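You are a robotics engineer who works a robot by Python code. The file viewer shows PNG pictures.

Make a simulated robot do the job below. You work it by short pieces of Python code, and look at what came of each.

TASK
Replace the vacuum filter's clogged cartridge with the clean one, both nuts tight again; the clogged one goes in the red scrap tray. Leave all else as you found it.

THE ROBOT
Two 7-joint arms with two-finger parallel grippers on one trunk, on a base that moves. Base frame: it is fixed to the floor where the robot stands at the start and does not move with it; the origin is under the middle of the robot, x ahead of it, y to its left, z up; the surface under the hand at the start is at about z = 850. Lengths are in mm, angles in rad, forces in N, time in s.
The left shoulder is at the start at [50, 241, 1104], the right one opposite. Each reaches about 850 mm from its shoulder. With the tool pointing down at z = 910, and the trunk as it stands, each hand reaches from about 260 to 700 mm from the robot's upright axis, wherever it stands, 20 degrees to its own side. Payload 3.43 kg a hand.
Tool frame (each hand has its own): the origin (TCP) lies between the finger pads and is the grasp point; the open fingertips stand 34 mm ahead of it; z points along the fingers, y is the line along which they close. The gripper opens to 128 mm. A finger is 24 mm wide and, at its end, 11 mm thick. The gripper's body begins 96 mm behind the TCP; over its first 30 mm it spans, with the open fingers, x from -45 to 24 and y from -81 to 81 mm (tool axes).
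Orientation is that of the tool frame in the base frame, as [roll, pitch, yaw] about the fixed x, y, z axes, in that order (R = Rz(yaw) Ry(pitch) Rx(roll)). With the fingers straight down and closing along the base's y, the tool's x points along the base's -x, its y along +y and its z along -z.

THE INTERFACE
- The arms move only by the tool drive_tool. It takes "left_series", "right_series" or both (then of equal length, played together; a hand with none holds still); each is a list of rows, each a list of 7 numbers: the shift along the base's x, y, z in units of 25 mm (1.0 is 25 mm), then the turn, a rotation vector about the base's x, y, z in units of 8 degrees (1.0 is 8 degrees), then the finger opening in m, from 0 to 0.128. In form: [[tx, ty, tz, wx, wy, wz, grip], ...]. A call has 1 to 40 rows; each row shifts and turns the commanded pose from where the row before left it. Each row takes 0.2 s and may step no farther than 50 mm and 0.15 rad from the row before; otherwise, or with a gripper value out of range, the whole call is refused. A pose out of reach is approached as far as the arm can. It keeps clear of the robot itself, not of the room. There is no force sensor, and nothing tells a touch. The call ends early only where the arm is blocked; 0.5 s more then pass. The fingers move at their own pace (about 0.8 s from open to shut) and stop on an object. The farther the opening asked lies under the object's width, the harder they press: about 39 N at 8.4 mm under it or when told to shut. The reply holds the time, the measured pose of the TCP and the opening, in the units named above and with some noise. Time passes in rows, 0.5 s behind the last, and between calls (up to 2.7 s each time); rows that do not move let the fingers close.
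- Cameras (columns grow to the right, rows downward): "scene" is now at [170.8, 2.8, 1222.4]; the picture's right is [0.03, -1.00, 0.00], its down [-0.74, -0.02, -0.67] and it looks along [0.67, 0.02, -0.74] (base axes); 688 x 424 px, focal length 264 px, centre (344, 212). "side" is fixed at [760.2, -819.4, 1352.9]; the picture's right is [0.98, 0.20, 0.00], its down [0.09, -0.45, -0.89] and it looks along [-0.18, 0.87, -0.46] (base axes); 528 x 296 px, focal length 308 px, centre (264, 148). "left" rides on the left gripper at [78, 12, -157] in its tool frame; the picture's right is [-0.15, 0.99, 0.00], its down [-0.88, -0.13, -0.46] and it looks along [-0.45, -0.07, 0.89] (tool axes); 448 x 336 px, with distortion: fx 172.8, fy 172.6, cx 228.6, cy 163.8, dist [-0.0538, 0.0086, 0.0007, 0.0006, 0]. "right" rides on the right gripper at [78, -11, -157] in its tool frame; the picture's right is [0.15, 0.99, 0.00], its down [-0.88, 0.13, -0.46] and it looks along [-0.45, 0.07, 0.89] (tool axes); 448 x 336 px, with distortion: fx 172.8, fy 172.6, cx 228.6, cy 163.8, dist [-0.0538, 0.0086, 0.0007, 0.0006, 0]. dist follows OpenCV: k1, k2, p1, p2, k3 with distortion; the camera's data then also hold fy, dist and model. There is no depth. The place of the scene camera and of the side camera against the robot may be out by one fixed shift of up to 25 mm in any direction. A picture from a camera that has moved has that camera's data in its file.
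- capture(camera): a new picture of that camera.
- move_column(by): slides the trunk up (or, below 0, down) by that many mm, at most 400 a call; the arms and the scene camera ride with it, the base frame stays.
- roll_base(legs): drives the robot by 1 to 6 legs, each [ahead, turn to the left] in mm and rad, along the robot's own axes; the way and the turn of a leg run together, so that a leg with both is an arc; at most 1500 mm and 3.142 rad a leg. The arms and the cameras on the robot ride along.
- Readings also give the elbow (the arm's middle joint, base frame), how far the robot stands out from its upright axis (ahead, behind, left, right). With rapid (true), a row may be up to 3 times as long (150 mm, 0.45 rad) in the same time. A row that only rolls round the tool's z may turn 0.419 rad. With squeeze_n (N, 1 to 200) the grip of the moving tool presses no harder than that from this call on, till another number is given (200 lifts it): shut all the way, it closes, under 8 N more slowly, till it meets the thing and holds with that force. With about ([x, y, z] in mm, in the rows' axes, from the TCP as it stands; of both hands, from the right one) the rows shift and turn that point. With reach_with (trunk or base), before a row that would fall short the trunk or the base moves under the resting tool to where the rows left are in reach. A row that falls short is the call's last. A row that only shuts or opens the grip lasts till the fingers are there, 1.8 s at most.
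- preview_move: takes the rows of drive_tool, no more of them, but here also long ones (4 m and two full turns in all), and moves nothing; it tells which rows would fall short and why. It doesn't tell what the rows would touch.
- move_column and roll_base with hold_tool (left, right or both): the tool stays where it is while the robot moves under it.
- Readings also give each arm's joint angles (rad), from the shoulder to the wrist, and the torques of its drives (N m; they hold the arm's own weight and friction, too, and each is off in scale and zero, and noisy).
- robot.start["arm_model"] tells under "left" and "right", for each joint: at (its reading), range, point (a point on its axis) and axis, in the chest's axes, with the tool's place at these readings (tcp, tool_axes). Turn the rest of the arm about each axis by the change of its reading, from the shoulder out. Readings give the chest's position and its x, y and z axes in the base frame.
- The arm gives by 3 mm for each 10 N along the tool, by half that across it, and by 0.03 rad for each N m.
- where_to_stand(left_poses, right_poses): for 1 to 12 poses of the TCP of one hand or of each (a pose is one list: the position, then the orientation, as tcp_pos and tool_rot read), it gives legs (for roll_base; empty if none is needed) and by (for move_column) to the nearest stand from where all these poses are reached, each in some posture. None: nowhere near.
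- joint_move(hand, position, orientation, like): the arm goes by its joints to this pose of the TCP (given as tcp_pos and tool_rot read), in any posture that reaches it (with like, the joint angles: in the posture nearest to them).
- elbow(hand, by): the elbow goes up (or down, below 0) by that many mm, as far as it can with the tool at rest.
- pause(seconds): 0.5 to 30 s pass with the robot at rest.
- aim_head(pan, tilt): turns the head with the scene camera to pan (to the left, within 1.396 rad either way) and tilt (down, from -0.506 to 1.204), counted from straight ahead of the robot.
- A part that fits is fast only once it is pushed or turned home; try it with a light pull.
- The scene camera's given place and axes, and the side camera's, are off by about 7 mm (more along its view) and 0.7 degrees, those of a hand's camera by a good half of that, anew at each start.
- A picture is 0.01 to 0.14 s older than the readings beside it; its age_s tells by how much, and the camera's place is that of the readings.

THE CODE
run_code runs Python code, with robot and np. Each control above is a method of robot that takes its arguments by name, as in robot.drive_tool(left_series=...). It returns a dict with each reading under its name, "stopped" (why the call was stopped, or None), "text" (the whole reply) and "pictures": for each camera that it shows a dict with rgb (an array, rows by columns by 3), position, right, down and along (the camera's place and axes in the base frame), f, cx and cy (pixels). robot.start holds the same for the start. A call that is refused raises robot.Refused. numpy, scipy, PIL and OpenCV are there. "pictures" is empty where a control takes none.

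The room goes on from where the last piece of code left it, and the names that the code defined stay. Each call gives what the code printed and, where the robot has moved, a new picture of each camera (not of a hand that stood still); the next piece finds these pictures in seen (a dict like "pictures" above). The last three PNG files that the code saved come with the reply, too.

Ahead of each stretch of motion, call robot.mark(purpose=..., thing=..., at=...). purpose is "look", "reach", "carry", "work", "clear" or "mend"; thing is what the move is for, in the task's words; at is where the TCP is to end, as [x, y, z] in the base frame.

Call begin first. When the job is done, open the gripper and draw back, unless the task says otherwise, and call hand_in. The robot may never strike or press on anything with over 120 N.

Request:
begin()

```text
The code runs in /workdir/runs/start0.
clock: 0.0
left_tcp_pos: [313.2, 309.5, 1179.6]
left_tool_rot: [3.14, 0.002, -3.139]
left_grip_width: 128.0
left_joint angles: [0.007, 2.344, 0.578, 1.787, 2.482, -1.81, 0.574]
left_joint torques: [4.66, 6.36, 4.27, -4.01, 0.05, -0.09, 0.11]
left_elbow: [67.4, 454.4, 1327.8]
right_tcp_pos: [372.0, 31.5, 1235.6]
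right_tool_rot: [-3.141, -0.001, 3.141]
right_grip_width: 128.0
right_joint angles: [2.4, -0.038, -1.525, 0.96, 2.299, -2.011, 1.187]
right_joint torques: [9.88, 4.05, 2.61, -3.97, -0.21, 0.27, 0.02]
right_elbow: [258.6, -209.0, 1331.4]
trunk travel left (down, up): [-275.0, 126.0]
robot x, y, heading: [-1.8, -3.1, 0.003]
stands out: [416.0, 280.0, 530.0, 294.0]
chest position: [-0.7, 0.5, 1103.7]
chest axes: [[1.0, 0.0, 0.0], [0.0, 1.0, 0.0], [0.0, 0.0, 1.0]]
head pan, tilt: [0.028, 0.84]
at 0 s; pictures: scene, right, left, side
```

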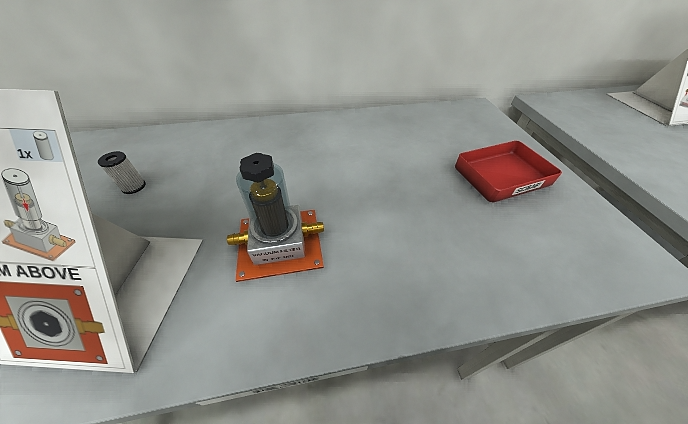

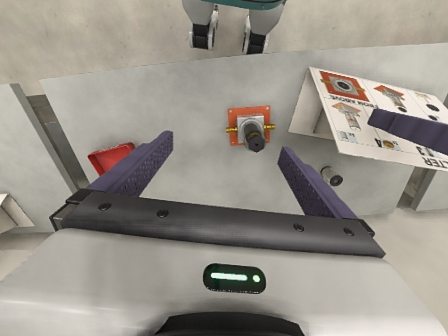

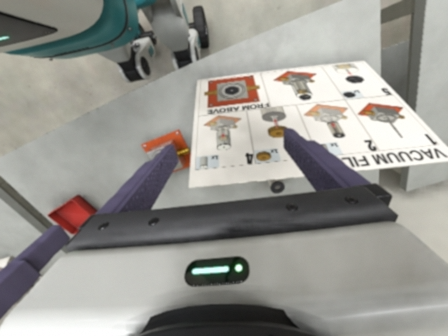

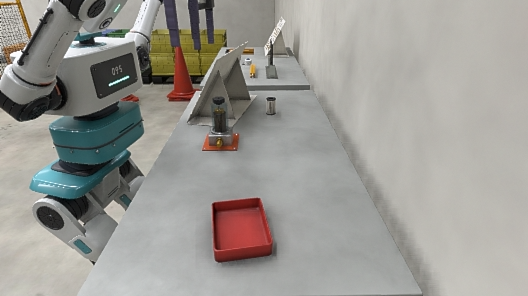

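```python
import numpy as np, cv2
from PIL import Image
print(robot.start.keys())
print(robot.start['text'])
P=robot.start['pictures']
for k,v in P.items():
    print(k,{a:(b if a!='rgb' else b.shape) for a,b in v.items()})
print(robot.start['arm_model'])
def crop(pic,box,s,name):
    im=Image.fromarray(pic['rgb'] if isinstance(pic,dict) else pic).crop(box)
    im=im.resize((int(im.width*s),int(im.height*s)),Image.LANCZOS); im.save(name)
crop(P['scene'],(200,130,360,300),6,'a.png')
crop(P['left'],(170,50,448,210),5,'b.png')
crop(P['scene'],(0,80,220,400),4,'c.png')
```

```text
dict_keys(['stopped', 'text', 'clock', 'left_tcp_pos', 'left_tool_rot', 'left_grip_width', 'left_joint angles', 'left_joint torques', 'left_elbow', 'right_tcp_pos', 'right_tool_rot', 'right_grip_width', 'right_joint angles', 'right_joint torques', 'right_elbow', 'trunk travel left (down, up)', 'robot x, y, heading', 'stands out', 'chest position', 'chest axes', 'head pan, tilt', 'pictures', 'arm_model'])
clock: 0.0
left_tcp_pos: [313.2, 309.5, 1179.6]
left_tool_rot: [3.14, 0.002, -3.139]
left_grip_width: 128.0
left_joint angles: [0.007, 2.344, 0.578, 1.787, 2.482, -1.81, 0.574]
left_joint torques: [4.66, 6.36, 4.27, -4.01, 0.05, -0.09, 0.11]
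left_elbow: [67.4, 454.4, 1327.8]
right_tcp_pos: [372.0, 31.5, 1235.6]
right_tool_rot: [-3.141, -0.001, 3.141]
right_grip_width: 128.0
right_joint angles: [2.4, -0.038, -1.525, 0.96, 2.299, -2.011, 1.187]
right_joint torques: [9.88, 4.05, 2.61, -3.97, -0.21, 0.27, 0.02]
right_elbow: [258.6, -209.0, 1331.4]
trunk travel left (down, up): [-275.0, 126.0]
robot x, y, heading: [-1.8, -3.1, 0.003]
stands out: [416.0, 280.0, 530.0, 294.0]
chest position: [-0.7, 0.5, 1103.7]
chest axes: [[1.0, 0.0, 0.0], [0.0, 1.0, 0.0], [0.0, 0.0, 1.0]]
head pan, tilt: [0.028, 0.84]
scene {'position': array([ 170.8,    2.8, 1222.4]), 'right': array([ 0.0279, -0.9996,  0.    ]), 'down': array([-0.7442, -0.0208, -0.6677]), 'along': array([ 0.6674,  0.0186, -0.7445]), 'f': 264.1, 'cx': 344.0, 'cy': 212.0, 'age_s': 0.044, 'rgb': (424, 688, 3)}
right {'position': array([ 292.6,   19.7, 1392.4]), 'right': array([-0.1486,  0.9889, -0.0014]), 'down': array([0.8795, 0.1328, 0.4569]), 'along': array([ 0.4521,  0.0667, -0.8895]), 'f': 172.8, 'cx': 228.6, 'cy': 163.8, 'fy': 172.6, 'dist': array([-0.0538,  0.0086,  0.0007,  0.0006,  0.    ]), 'model': 'radial', 'age_s': 0.051, 'rgb': (336, 448, 3)}
left {'position': array([ 234.6,  319.8, 1335.7]), 'right': array([ 0.1445,  0.9895, -0.0018]), 'down': array([ 0.8802, -0.1277,  0.4571]), 'along': array([ 0.4521, -0.0676, -0.8894]), 'f': 172.8, 'cx': 228.6, 'cy': 163.8, 'fy': 172.6, 'dist': array([-0.0538,  0.0086,  0.0007,  0.0006,  0.    ]), 'model': 'radial', 'age_s': 0.047, 'rgb': (336, 448, 3)}
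side {'position': array([ 760.2, -819.4, 1352.9]), 'right': array([0.9796, 0.2009, 0.    ]), 'down': array([ 0.0923, -0.4499, -0.8883]), 'along': array([-0.1784,  0.8702, -0.4593]), 'f': 308.0, 'cx': 264.0, 'cy': 148.0, 'age_s': 0.086, 'rgb': (296, 528, 3)}
{'left': {'at': [0.00768, 2.34363, 0.5784, 1.78739, 2.48151, -1.81043, 0.57474], 'range': [[-1.15192, 2.96706], [-0.40143, 2.56563], [-2.56563, 2.56563], [0.03491, 2.51327], [-2.86234, 2.86234], [-2.00713, 2.00713], [-3.00197, 3.00197]], 'point': [[50.0, 176.8, 0.0], [50.0, 241.2, 0.0], [49.5, 307.7, 64.9], [65.0, 455.5, 224.4], [146.8, 417.3, 262.6], [313.3, 309.8, 311.3], [313.4, 309.8, 256.3]], 'axis': [[0.0, -1.0, 0.0], [1.0, 0.0, 0.0077], [0.0054, -0.7159, -0.6981], [0.5512, 0.5846, -0.5953], [-0.816, 0.5266, -0.2385], [-0.5422, -0.8403, -0.0002], [-0.0011, 0.0004, 1.0]], 'slides': [False, False, False, False, False, False, False], 'tcp': [313.6, 309.7, 75.3], 'tool_axes': [[-1.0, -0.0017, -0.0011], [-0.0017, 1.0, -0.0005], [0.0011, -0.0004, -1.0]]}, 'right': {'at': [2.40053, -0.0384, -1.52524, 0.95906, 2.29825, -2.0101, 1.18717], 'range': [[-1.15192, 2.96706], [-0.40143, 2.56563], [-2.56563, 2.56563], [0.03491, 2.51327], [-2.86234, 2.86234], [-2.00713, 2.00713], [-3.00197, 3.00197]], 'point': [[50.0, -176.7, 0.0], [50.0, -241.1, 0.0], [112.7, -237.6, 68.6], [257.9, -209.3, 228.6], [302.2, -139.6, 281.5], [371.3, 31.6, 368.2], [371.3, 31.6, 313.2]], 'axis': [[0.0, -1.0, 0.0], [0.7377, 0.0, -0.6751], [0.6746, 0.0384, 0.7372], [-0.7358, -0.0455, 0.6757], [0.3387, 0.8392, 0.4254], [0.9273, -0.3744, 0.0003], [0.0003, 0.0, -1.0]], 'slides': [False, False, False, False, False, False, False], 'tcp': [371.4, 31.6, 132.2], 'tool_axes': [[-1.0, 0.0001, -0.0003], [0.0001, 1.0, 0.0], [0.0003, 0.0, -1.0]]}}
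at 0 s; pictures: a.png, b.png, c.png
```

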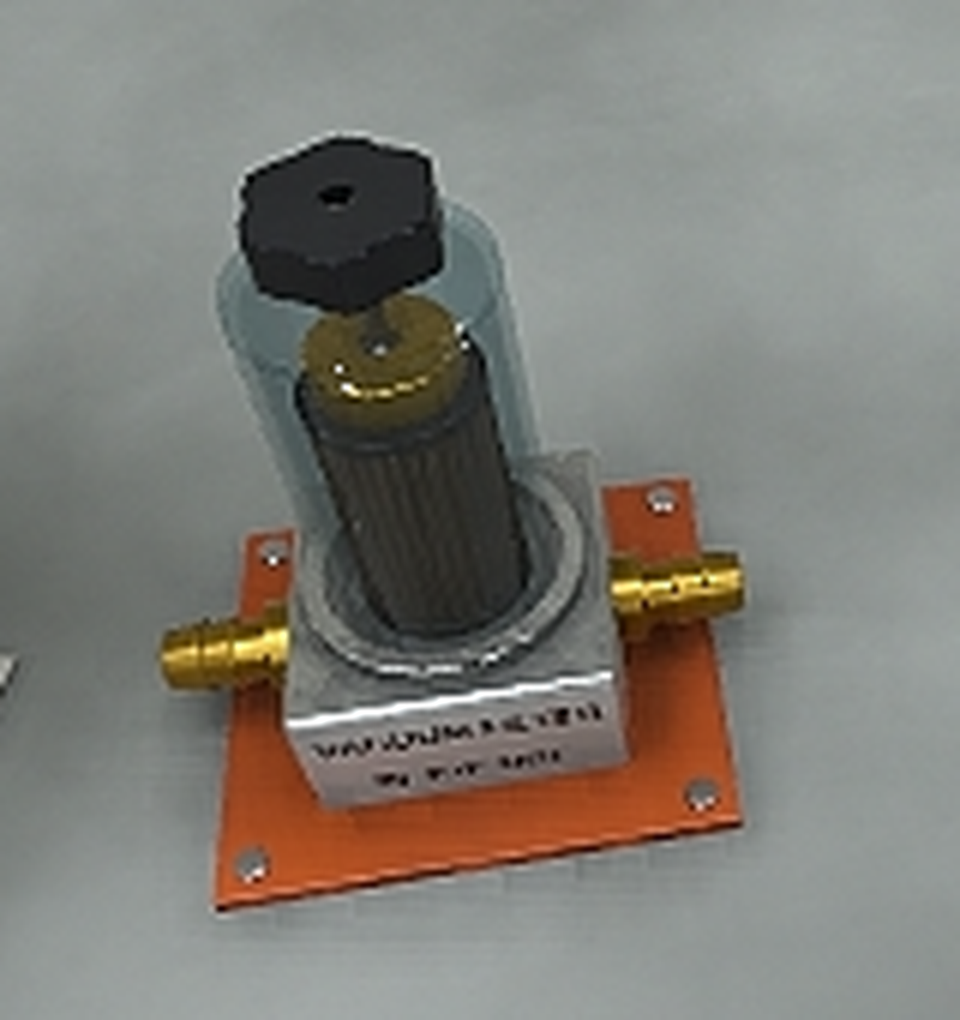

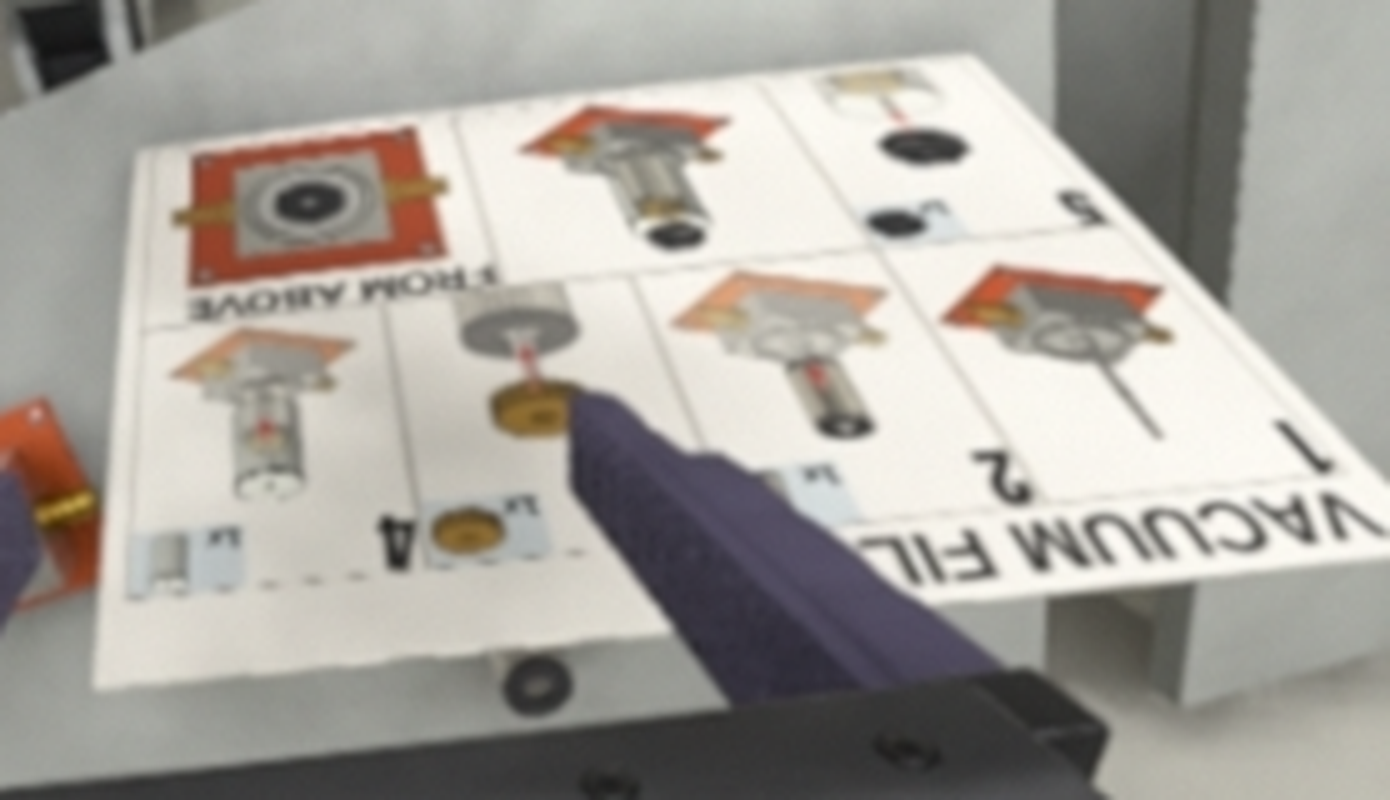

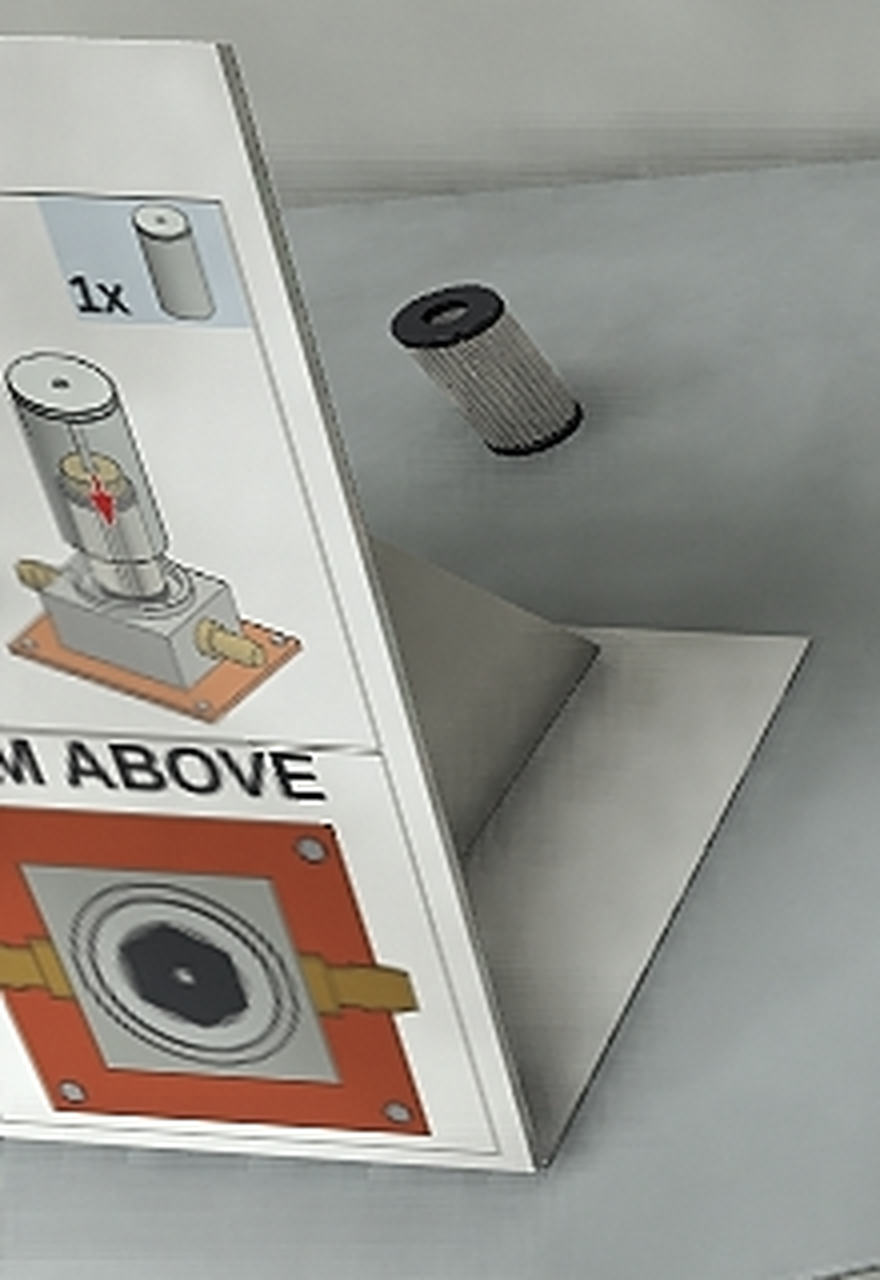

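```python
robot.mark(purpose="look",thing="instruction board",at=[372,31.5,1235.6])
r=robot.aim_head(pan=0.85,tilt=0.65)
print(r['text'])
c=robot.capture(camera='scene')['pictures']['scene']
print({a:b for a,b in c.items() if a!='rgb'})
board=c
crop(c,(0,0,688,424),2.4,'a.png')
```

```text
clock: 1.6
left_tcp_pos: [313.2, 309.5, 1179.6]
left_tool_rot: [3.14, 0.002, -3.139]
left_grip_width: 128.0
left_joint angles: [0.007, 2.344, 0.578, 1.787, 2.482, -1.81, 0.574]
left_joint torques: [4.73, 6.21, 4.22, -3.96, 0.06, -0.12, 0.11]
left_elbow: [67.4, 454.4, 1327.8]
right_tcp_pos: [372.0, 31.5, 1235.6]
right_tool_rot: [-3.141, -0.001, 3.141]
right_grip_width: 128.0
right_joint angles: [2.4, -0.038, -1.525, 0.96, 2.299, -2.011, 1.187]
right_joint torques: [9.85, 4.05, 2.59, -3.95, -0.21, 0.27, 0.04]
right_elbow: [258.6, -209.0, 1331.4]
trunk travel left (down, up): [-275.0, 126.0]
robot x, y, heading: [-1.8, -3.1, 0.003]
stands out: [416.0, 280.0, 530.0, 294.0]
chest position: [-0.7, 0.5, 1103.6]
chest axes: [[1.0, 0.0, 0.0], [0.0, 1.0, 0.0], [0.0, 0.0, 1.0]]
head pan, tilt: [0.848, 0.649]
{'position': array([ 144.8,   85. , 1242.9]), 'right': array([ 0.7504, -0.661 ,  0.    ]), 'down': array([-0.3993, -0.4533, -0.7969]), 'along': array([ 0.5267,  0.598 , -0.6041]), 'f': 264.1, 'cx': 344.0, 'cy': 212.0, 'age_s': 0.054}
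at 2 s; pictures: scene, side, a.png
```

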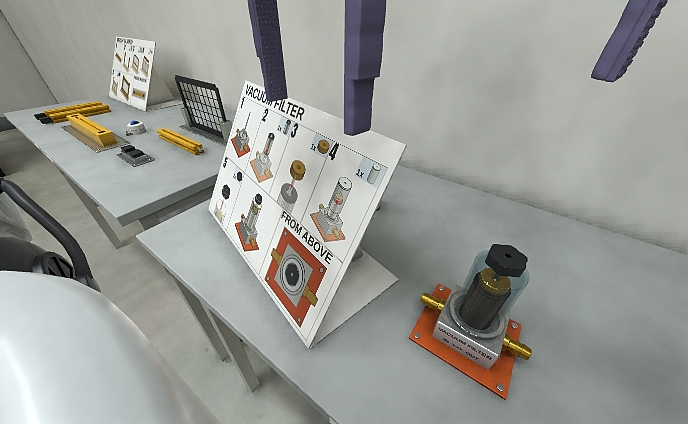

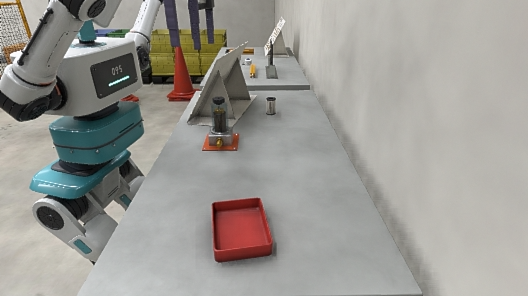

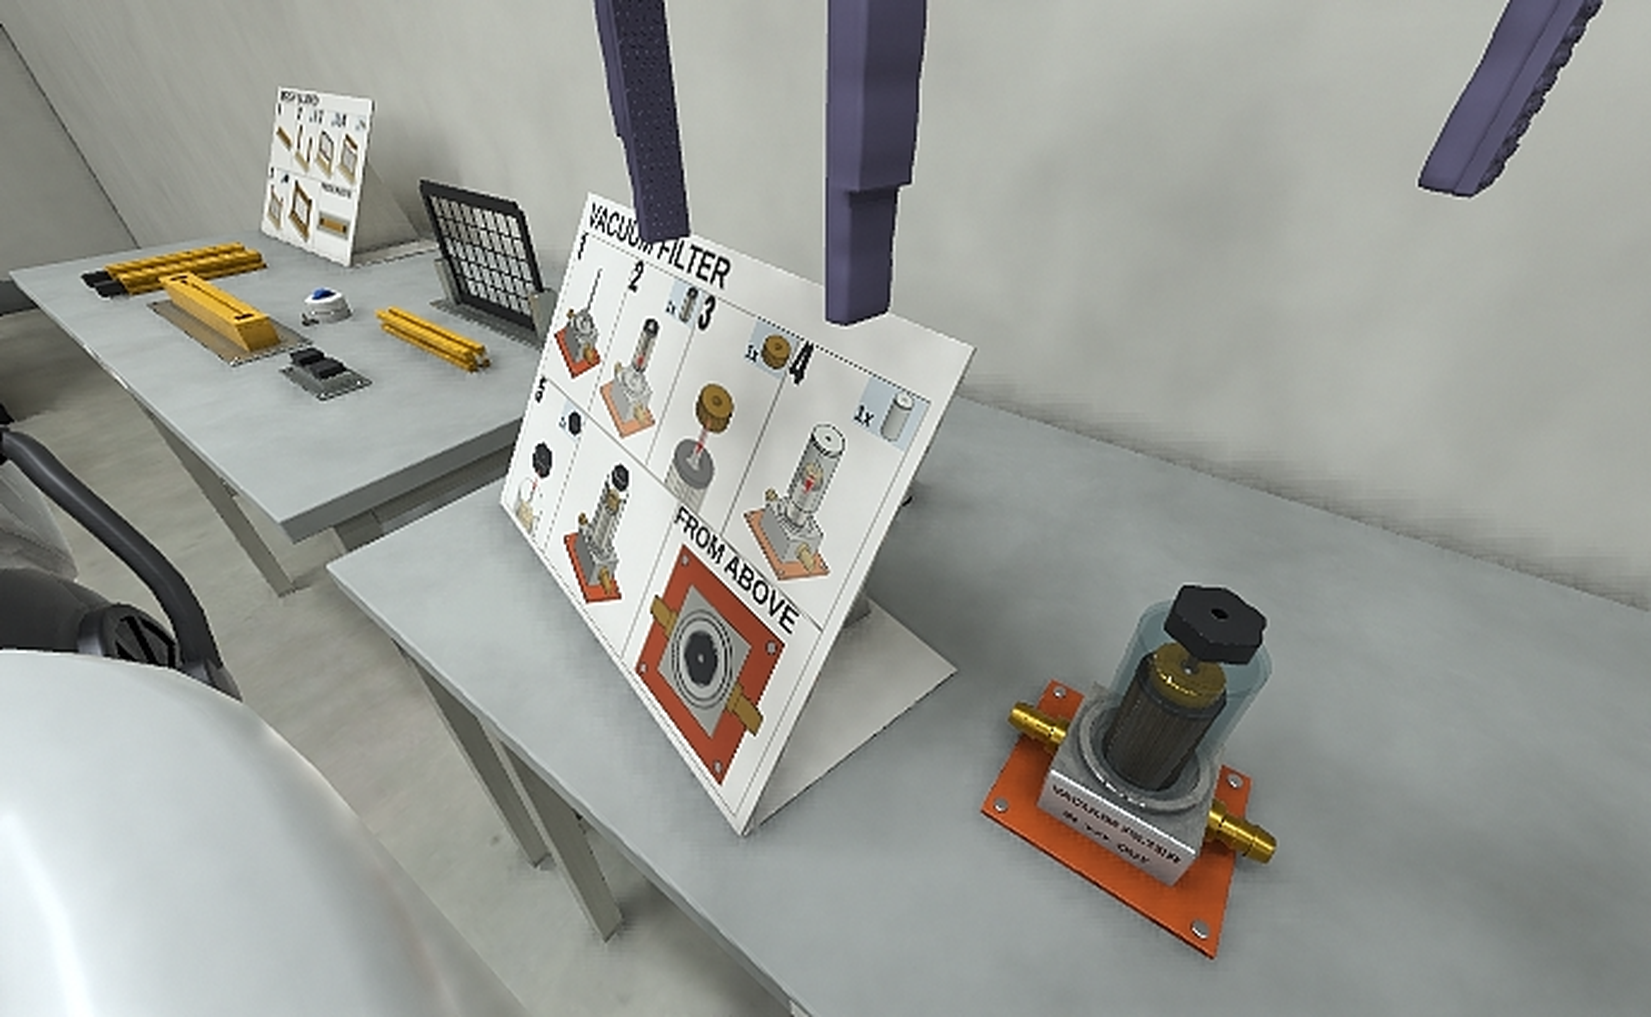

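```python
def avg(cam,n=6):
    ims=[]
    for i in range(n):
        c=robot.capture(camera=cam)['pictures'][cam]; ims.append(c['rgb'].astype(float))
    c=dict(c); c['rgb']=np.clip(np.mean(ims,0),0,255).astype(np.uint8); return c
S2=avg('scene'); D0=avg('side'); R0=avg('right'); L0=avg('left'); S1=P['scene']
crop(S2,(200,75,410,350),5,'a.png')
crop(S2,(400,230,550,410),7,'b.png')
crop(D0,(180,80,300,160),10,'c.png')
```

```text
at 2 s; pictures: a.png, b.png, c.png
```

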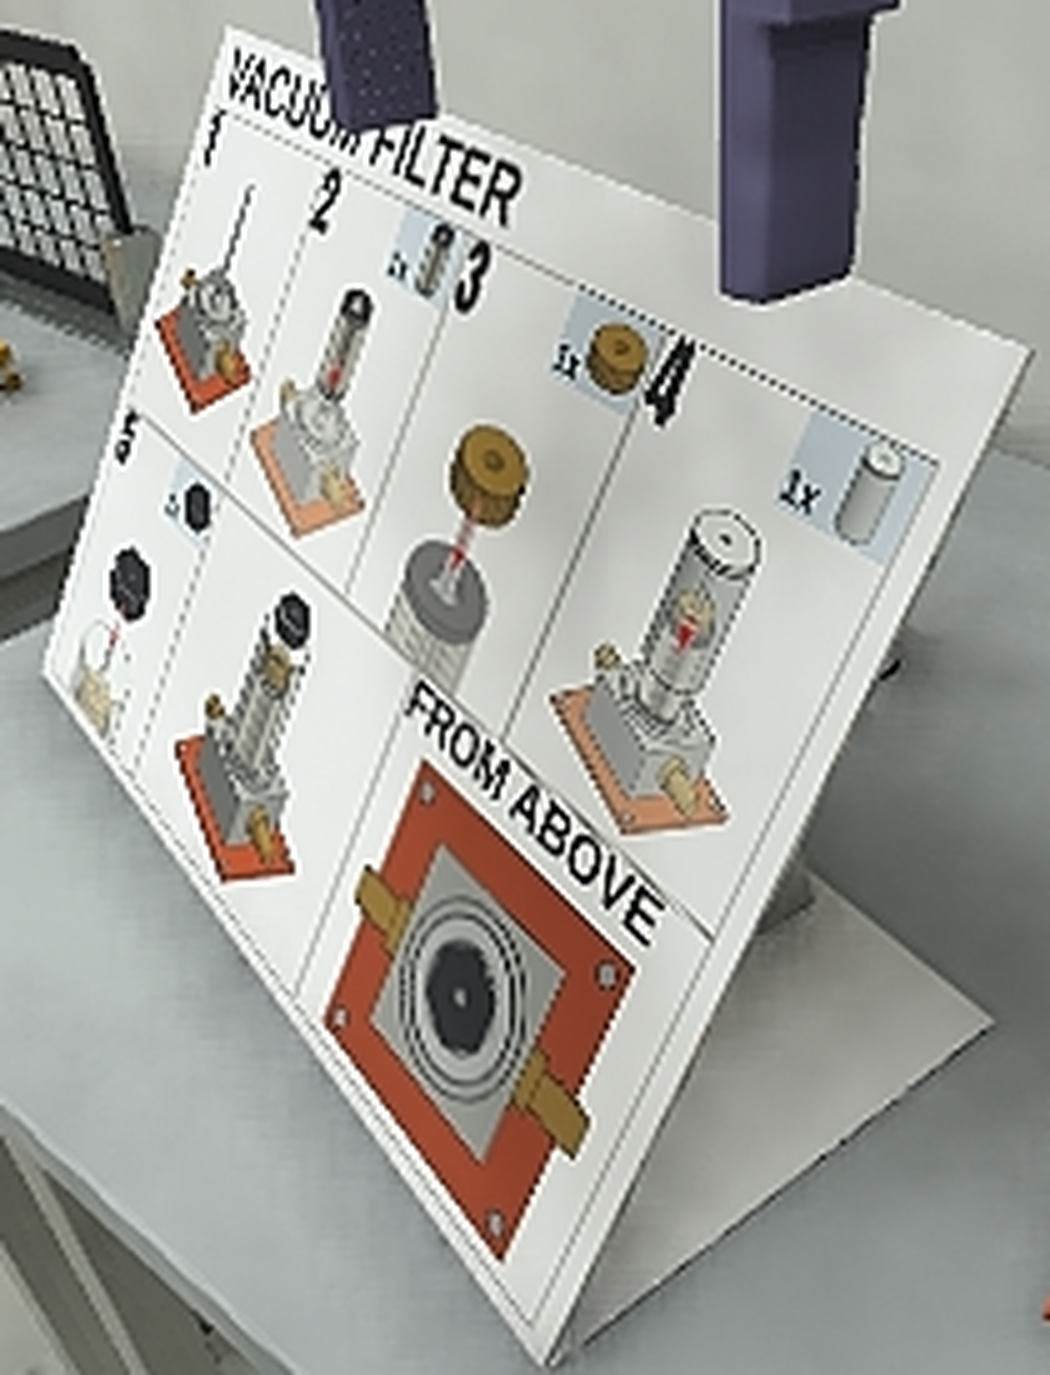

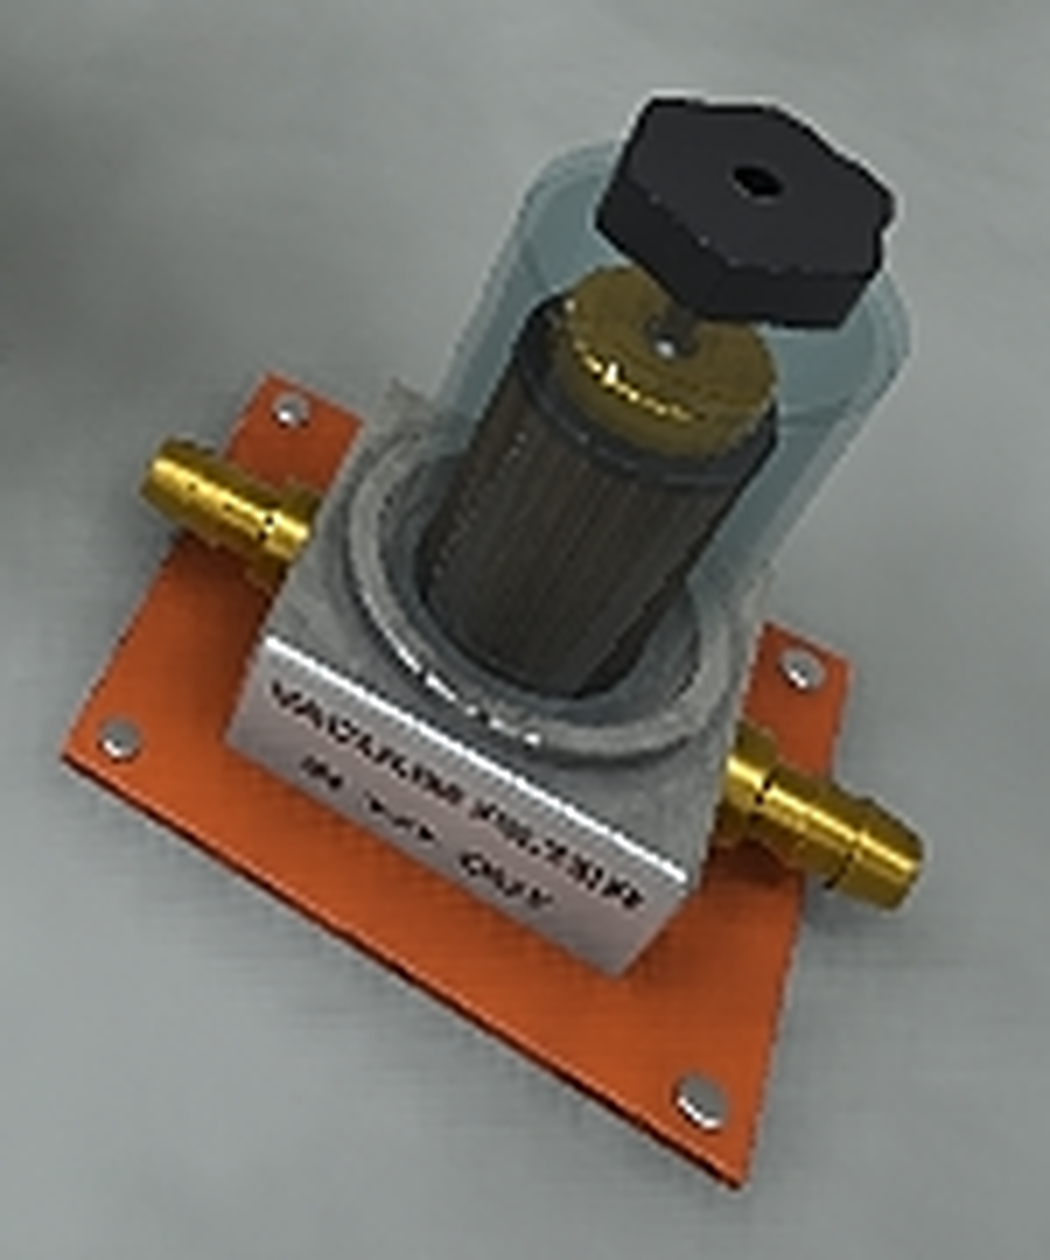

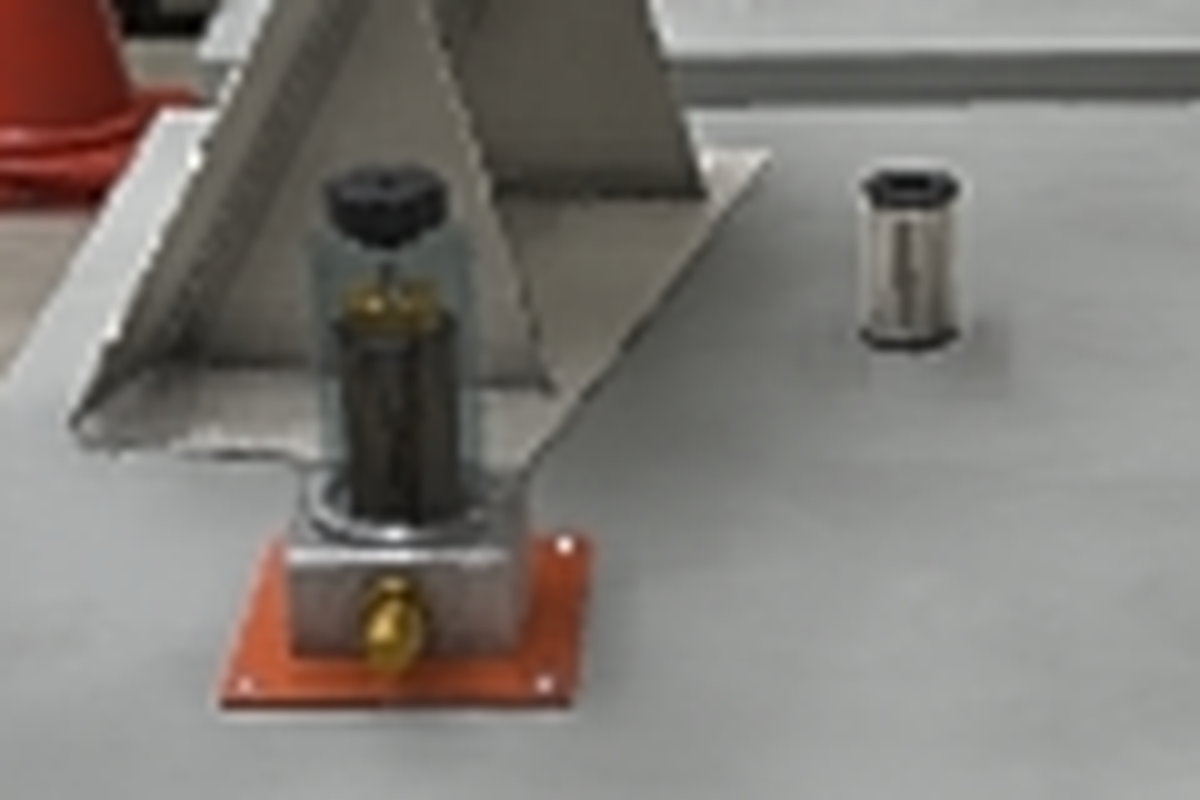

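```python
from PIL import ImageDraw
from scipy.spatial.transform import Rotation as Rot
from scipy.optimize import least_squares
np.set_printoptions(precision=2,suppress=True,linewidth=160)
def K(c): return np.array([[c['f'],0,c['cx']],[0,c.get('fy',c['f']),c['cy']],[0,0,1.]])
def Rc(c): return np.array([c['right'],c['down'],c['along']],float)
def ray(c,u,v):
    d=np.array(c.get('dist',np.zeros(5)),float)
    p=cv2.undistortPoints(np.array([[[u,v]]],float),K(c),d)[0,0]
    w=Rc(c).T@np.array([p[0],p[1],1.]); return np.array(c['position'],float),w/np.linalg.norm(w)
def proj(c,X):
    X=np.atleast_2d(np.array(X,float)); Y=(X-c['position'])@Rc(c).T
    d=np.array(c.get('dist',np.zeros(5)),float)
    p,_=cv2.projectPoints(Y,np.zeros(3),np.zeros(3),K(c),d); return p[:,0,:]
def onz(c,u,v,z):
    o,d=ray(c,u,v); return o+d*(z-o[2])/d[2]
def tri(obs):
    A=np.zeros((3,3));b=np.zeros(3)
    for c,u,v in obs:
        o,d=ray(c,u,v);M=np.eye(3)-np.outer(d,d);A+=M;b+=M@o
    X=np.linalg.solve(A,b); return X,[proj(c,X)[0]-[u,v] for c,u,v in obs]
def grid(pic,box,s,name,step=10,pts=None,gain=1.0,gamma=1.0):
    a=pic['rgb'] if isinstance(pic,dict) else pic
    a=np.clip(255*(a/255.)**gamma*gain,0,255).astype(np.uint8)
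    im=Image.fromarray(a).crop(box); im=im.resize((int(im.width*s),int(im.height*s)),Image.BICUBIC)
    d=ImageDraw.Draw(im)
    if step:
        for u in range((box[0]//step+1)*step,box[2],step):
            d.line([((u-box[0])*s,0),((u-box[0])*s,8)],fill=(255,255,0)); d.text(((u-box[0])*s+2,8),str(u),fill=(255,255,0))
        for v in range((box[1]//step+1)*step,box[3],step):
            d.line([(0,(v-box[1])*s),(8,(v-box[1])*s)],fill=(255,255,0)); d.text((10,(v-box[1])*s-4),str(v),fill=(255,255,0))
    if pts is not None:
        for p in pts:
            x,y=(p[0]-box[0])*s,(p[1]-box[1])*s; d.ellipse([x-1.2,y-1.2,x+1.2,y+1.2],fill=(255,0,255))
    if name: im.save(name)
    return im
grid(R0,(210,90,290,170),12,'a.png')
grid(R0,(280,50,448,210),6,'b.png')
grid(S1,(440,130,580,215),8,'c.png')
```

```text
at 2 s; pictures: a.png, b.png, c.png
```

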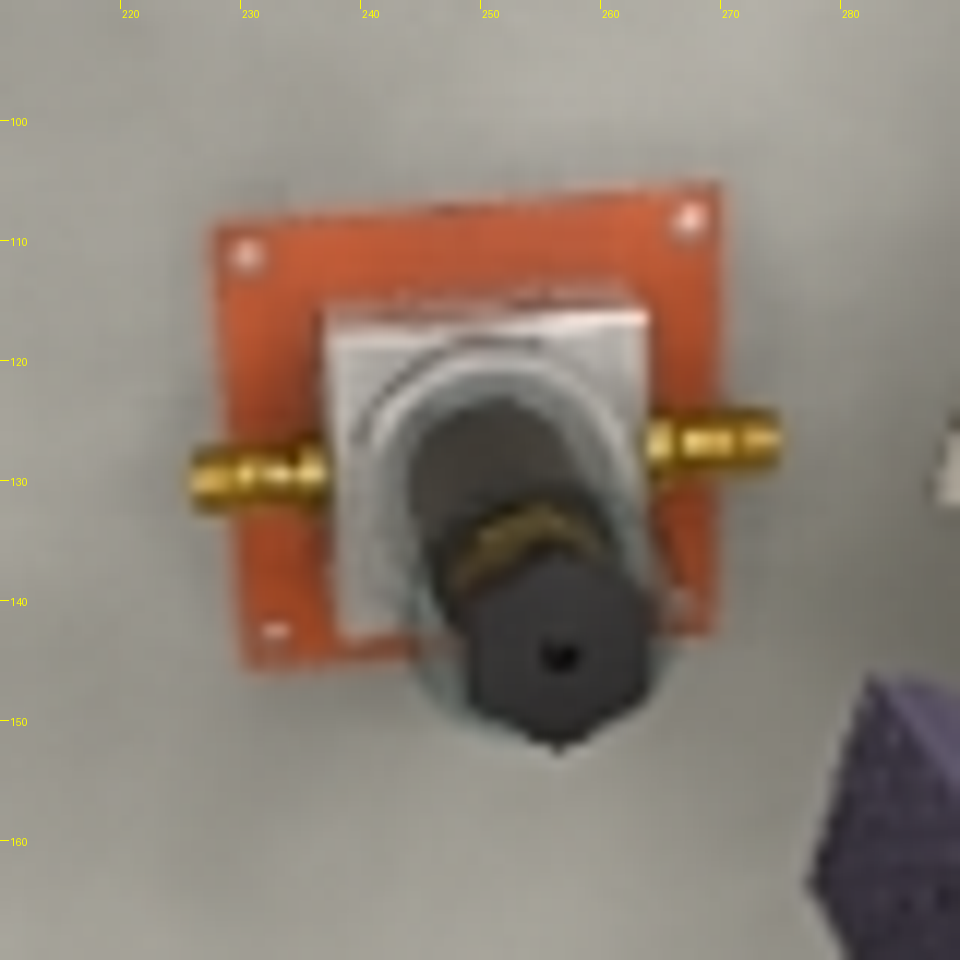

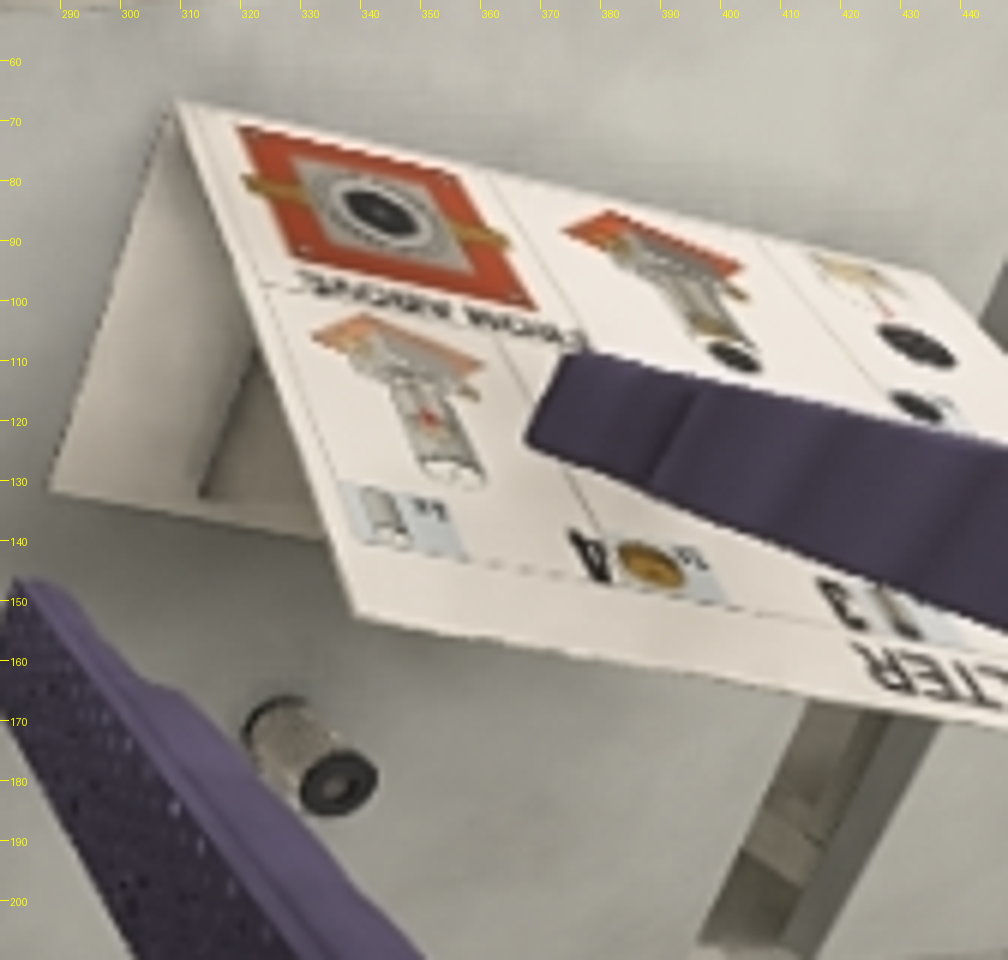

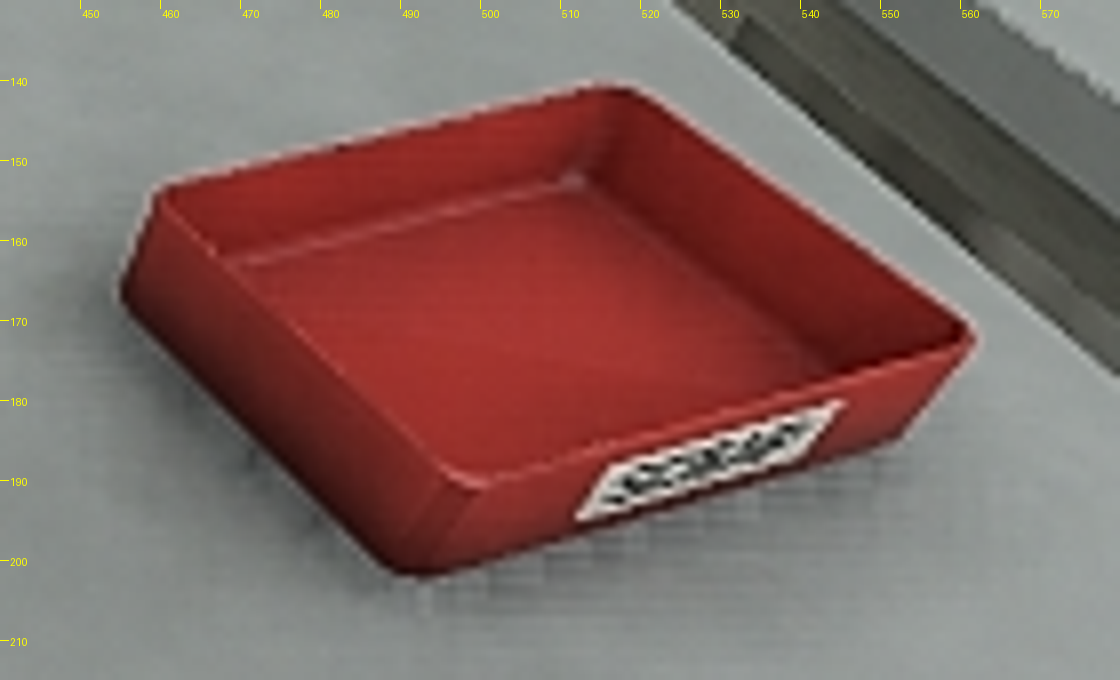

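```python
obs={
'nut':[(S1,256.2,162.3),(S2,508.1,255.9),(R0,256.7,144.6),(D0,218.5,98.2)],
'nl':[(S1,241.8,273.7),(S2,417.3,335.4),(R0,267.4,108.1)],
'nr':[(S1,317,262.2),(S2,500.1,387.3),(R0,230.6,111.3),(D0,204.6,148.5)],
'fl':[(S1,245.5,221.8),(S2,441.4,288.4),(R0,266.8,140.1),(D0,236.5,134.5)],
'fr':[(S1,310.2,213),(S2,514.6,325.4),(R0,232.9,142.6),(D0,234.4,148.4)],
'clean':[(S1,111.8,158.6),(R0,336.3,180.8),(D0,271,98.8),(L0,277.4,187)],
'boardTR':[(S1,56,91),(S2,406,145),(R0,339.5,152.7),(L0,189,187.8)],
'boardBR':[(S1,134.5,372.5),(S2,309.5,348.5),(R0,309.3,66.7),(L0,197,80),(D0,187,122.8)],
'boardback':[(S1,202.5,239.5),(S2,398.6,279),(R0,288.3,131.5)],
'boardTL':[(S2,245,80),(D0,248,41)],
}
for k,o in obs.items():
    X,e=tri(o); print(k,X,np.round(e,1).tolist())
    o2=[x for x in o if x[0] is S1 or x[0] is S2]
    if len(o2)==2: print('   scene only',tri(o2)[0])
```

```text
nut [ 416.97  110.66 1030.04] [[1.7, 1.1], [8.1, 1.4], [4.2, -0.5], [0.3, 0.4]]
   scene only [ 431.53  119.38 1017.63]
nl [358.54 156.06 867.06] [[2.7, 1.8], [5.1, 2.4], [3.8, 0.3]]
   scene only [366.27 166.37 853.09]
nr [379.95  47.3  871.62] [[1.6, 0.9], [7.2, 2.4], [3.1, -1.0], [0.8, 0.2]]
   scene only [392.55  52.55 848.86]
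fl [453.05 176.24 873.11] [[1.7, 1.6], [5.2, 1.7], [3.4, -0.1], [0.3, -0.0]]
   scene only [470.45 190.   851.97]
fr [477.55  69.05 872.15] [[1.2, 1.4], [5.8, 1.7], [2.6, -0.3], [0.6, -0.0]]
   scene only [495.82  75.21 851.27]
clean [534.66 412.76 937.25] [[4.1, 2.7], [2.9, 0.9], [-0.7, 0.5], [-0.4, 1.7]]
boardTR [ 376.25  237.54 1125.43] [[5.1, 6.0], [5.7, 3.8], [7.5, -0.1], [-1.0, 2.2]]
   scene only [ 389.48  253.97 1122.49]
boardBR [229.34 240.56 873.97] [[3.7, 0.0], [5.6, 2.5], [5.0, -1.4], [-0.6, -0.6], [0.5, 0.2]]
   scene only [230.96 257.04 855.55]
boardback [417.06 238.   868.91] [[1.9, 1.8], [4.5, 1.7], [3.6, 0.2]]
   scene only [431.68 255.07 848.74]
boardTL [ 381.07  654.39 1133.97] [[-0.1, -0.2], [0.0, 0.1]]
at 2 s; pictures: none, as the robot has not moved
```

```python
def toolR(rot): return Rot.from_euler('xyz',rot).as_matrix()
st=robot.start
def tipsW(st,h):
    R=toolR(st[h+'_tool_rot']);p=np.array(st[h+'_tcp_pos']);w=st[h+'_grip_width']/2
    return np.array([p+R@np.array([x,s*(w+t),34]) for s in(-1,1) for x in(-12,12) for t in (0,11)])
pts=np.vstack([tipsW(st,'left'),tipsW(st,'right')])
grid(S2,(230,0,688,150),3.5,'a.png',20,proj(S2,pts))
grid(D0,(150,0,270,70),12,'b.png',10,proj(D0,pts))
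grid(R0,(60,100,448,240),4,'c.png',20,proj(R0,pts))
```

```text
at 2 s; pictures: a.png, b.png, c.png
```

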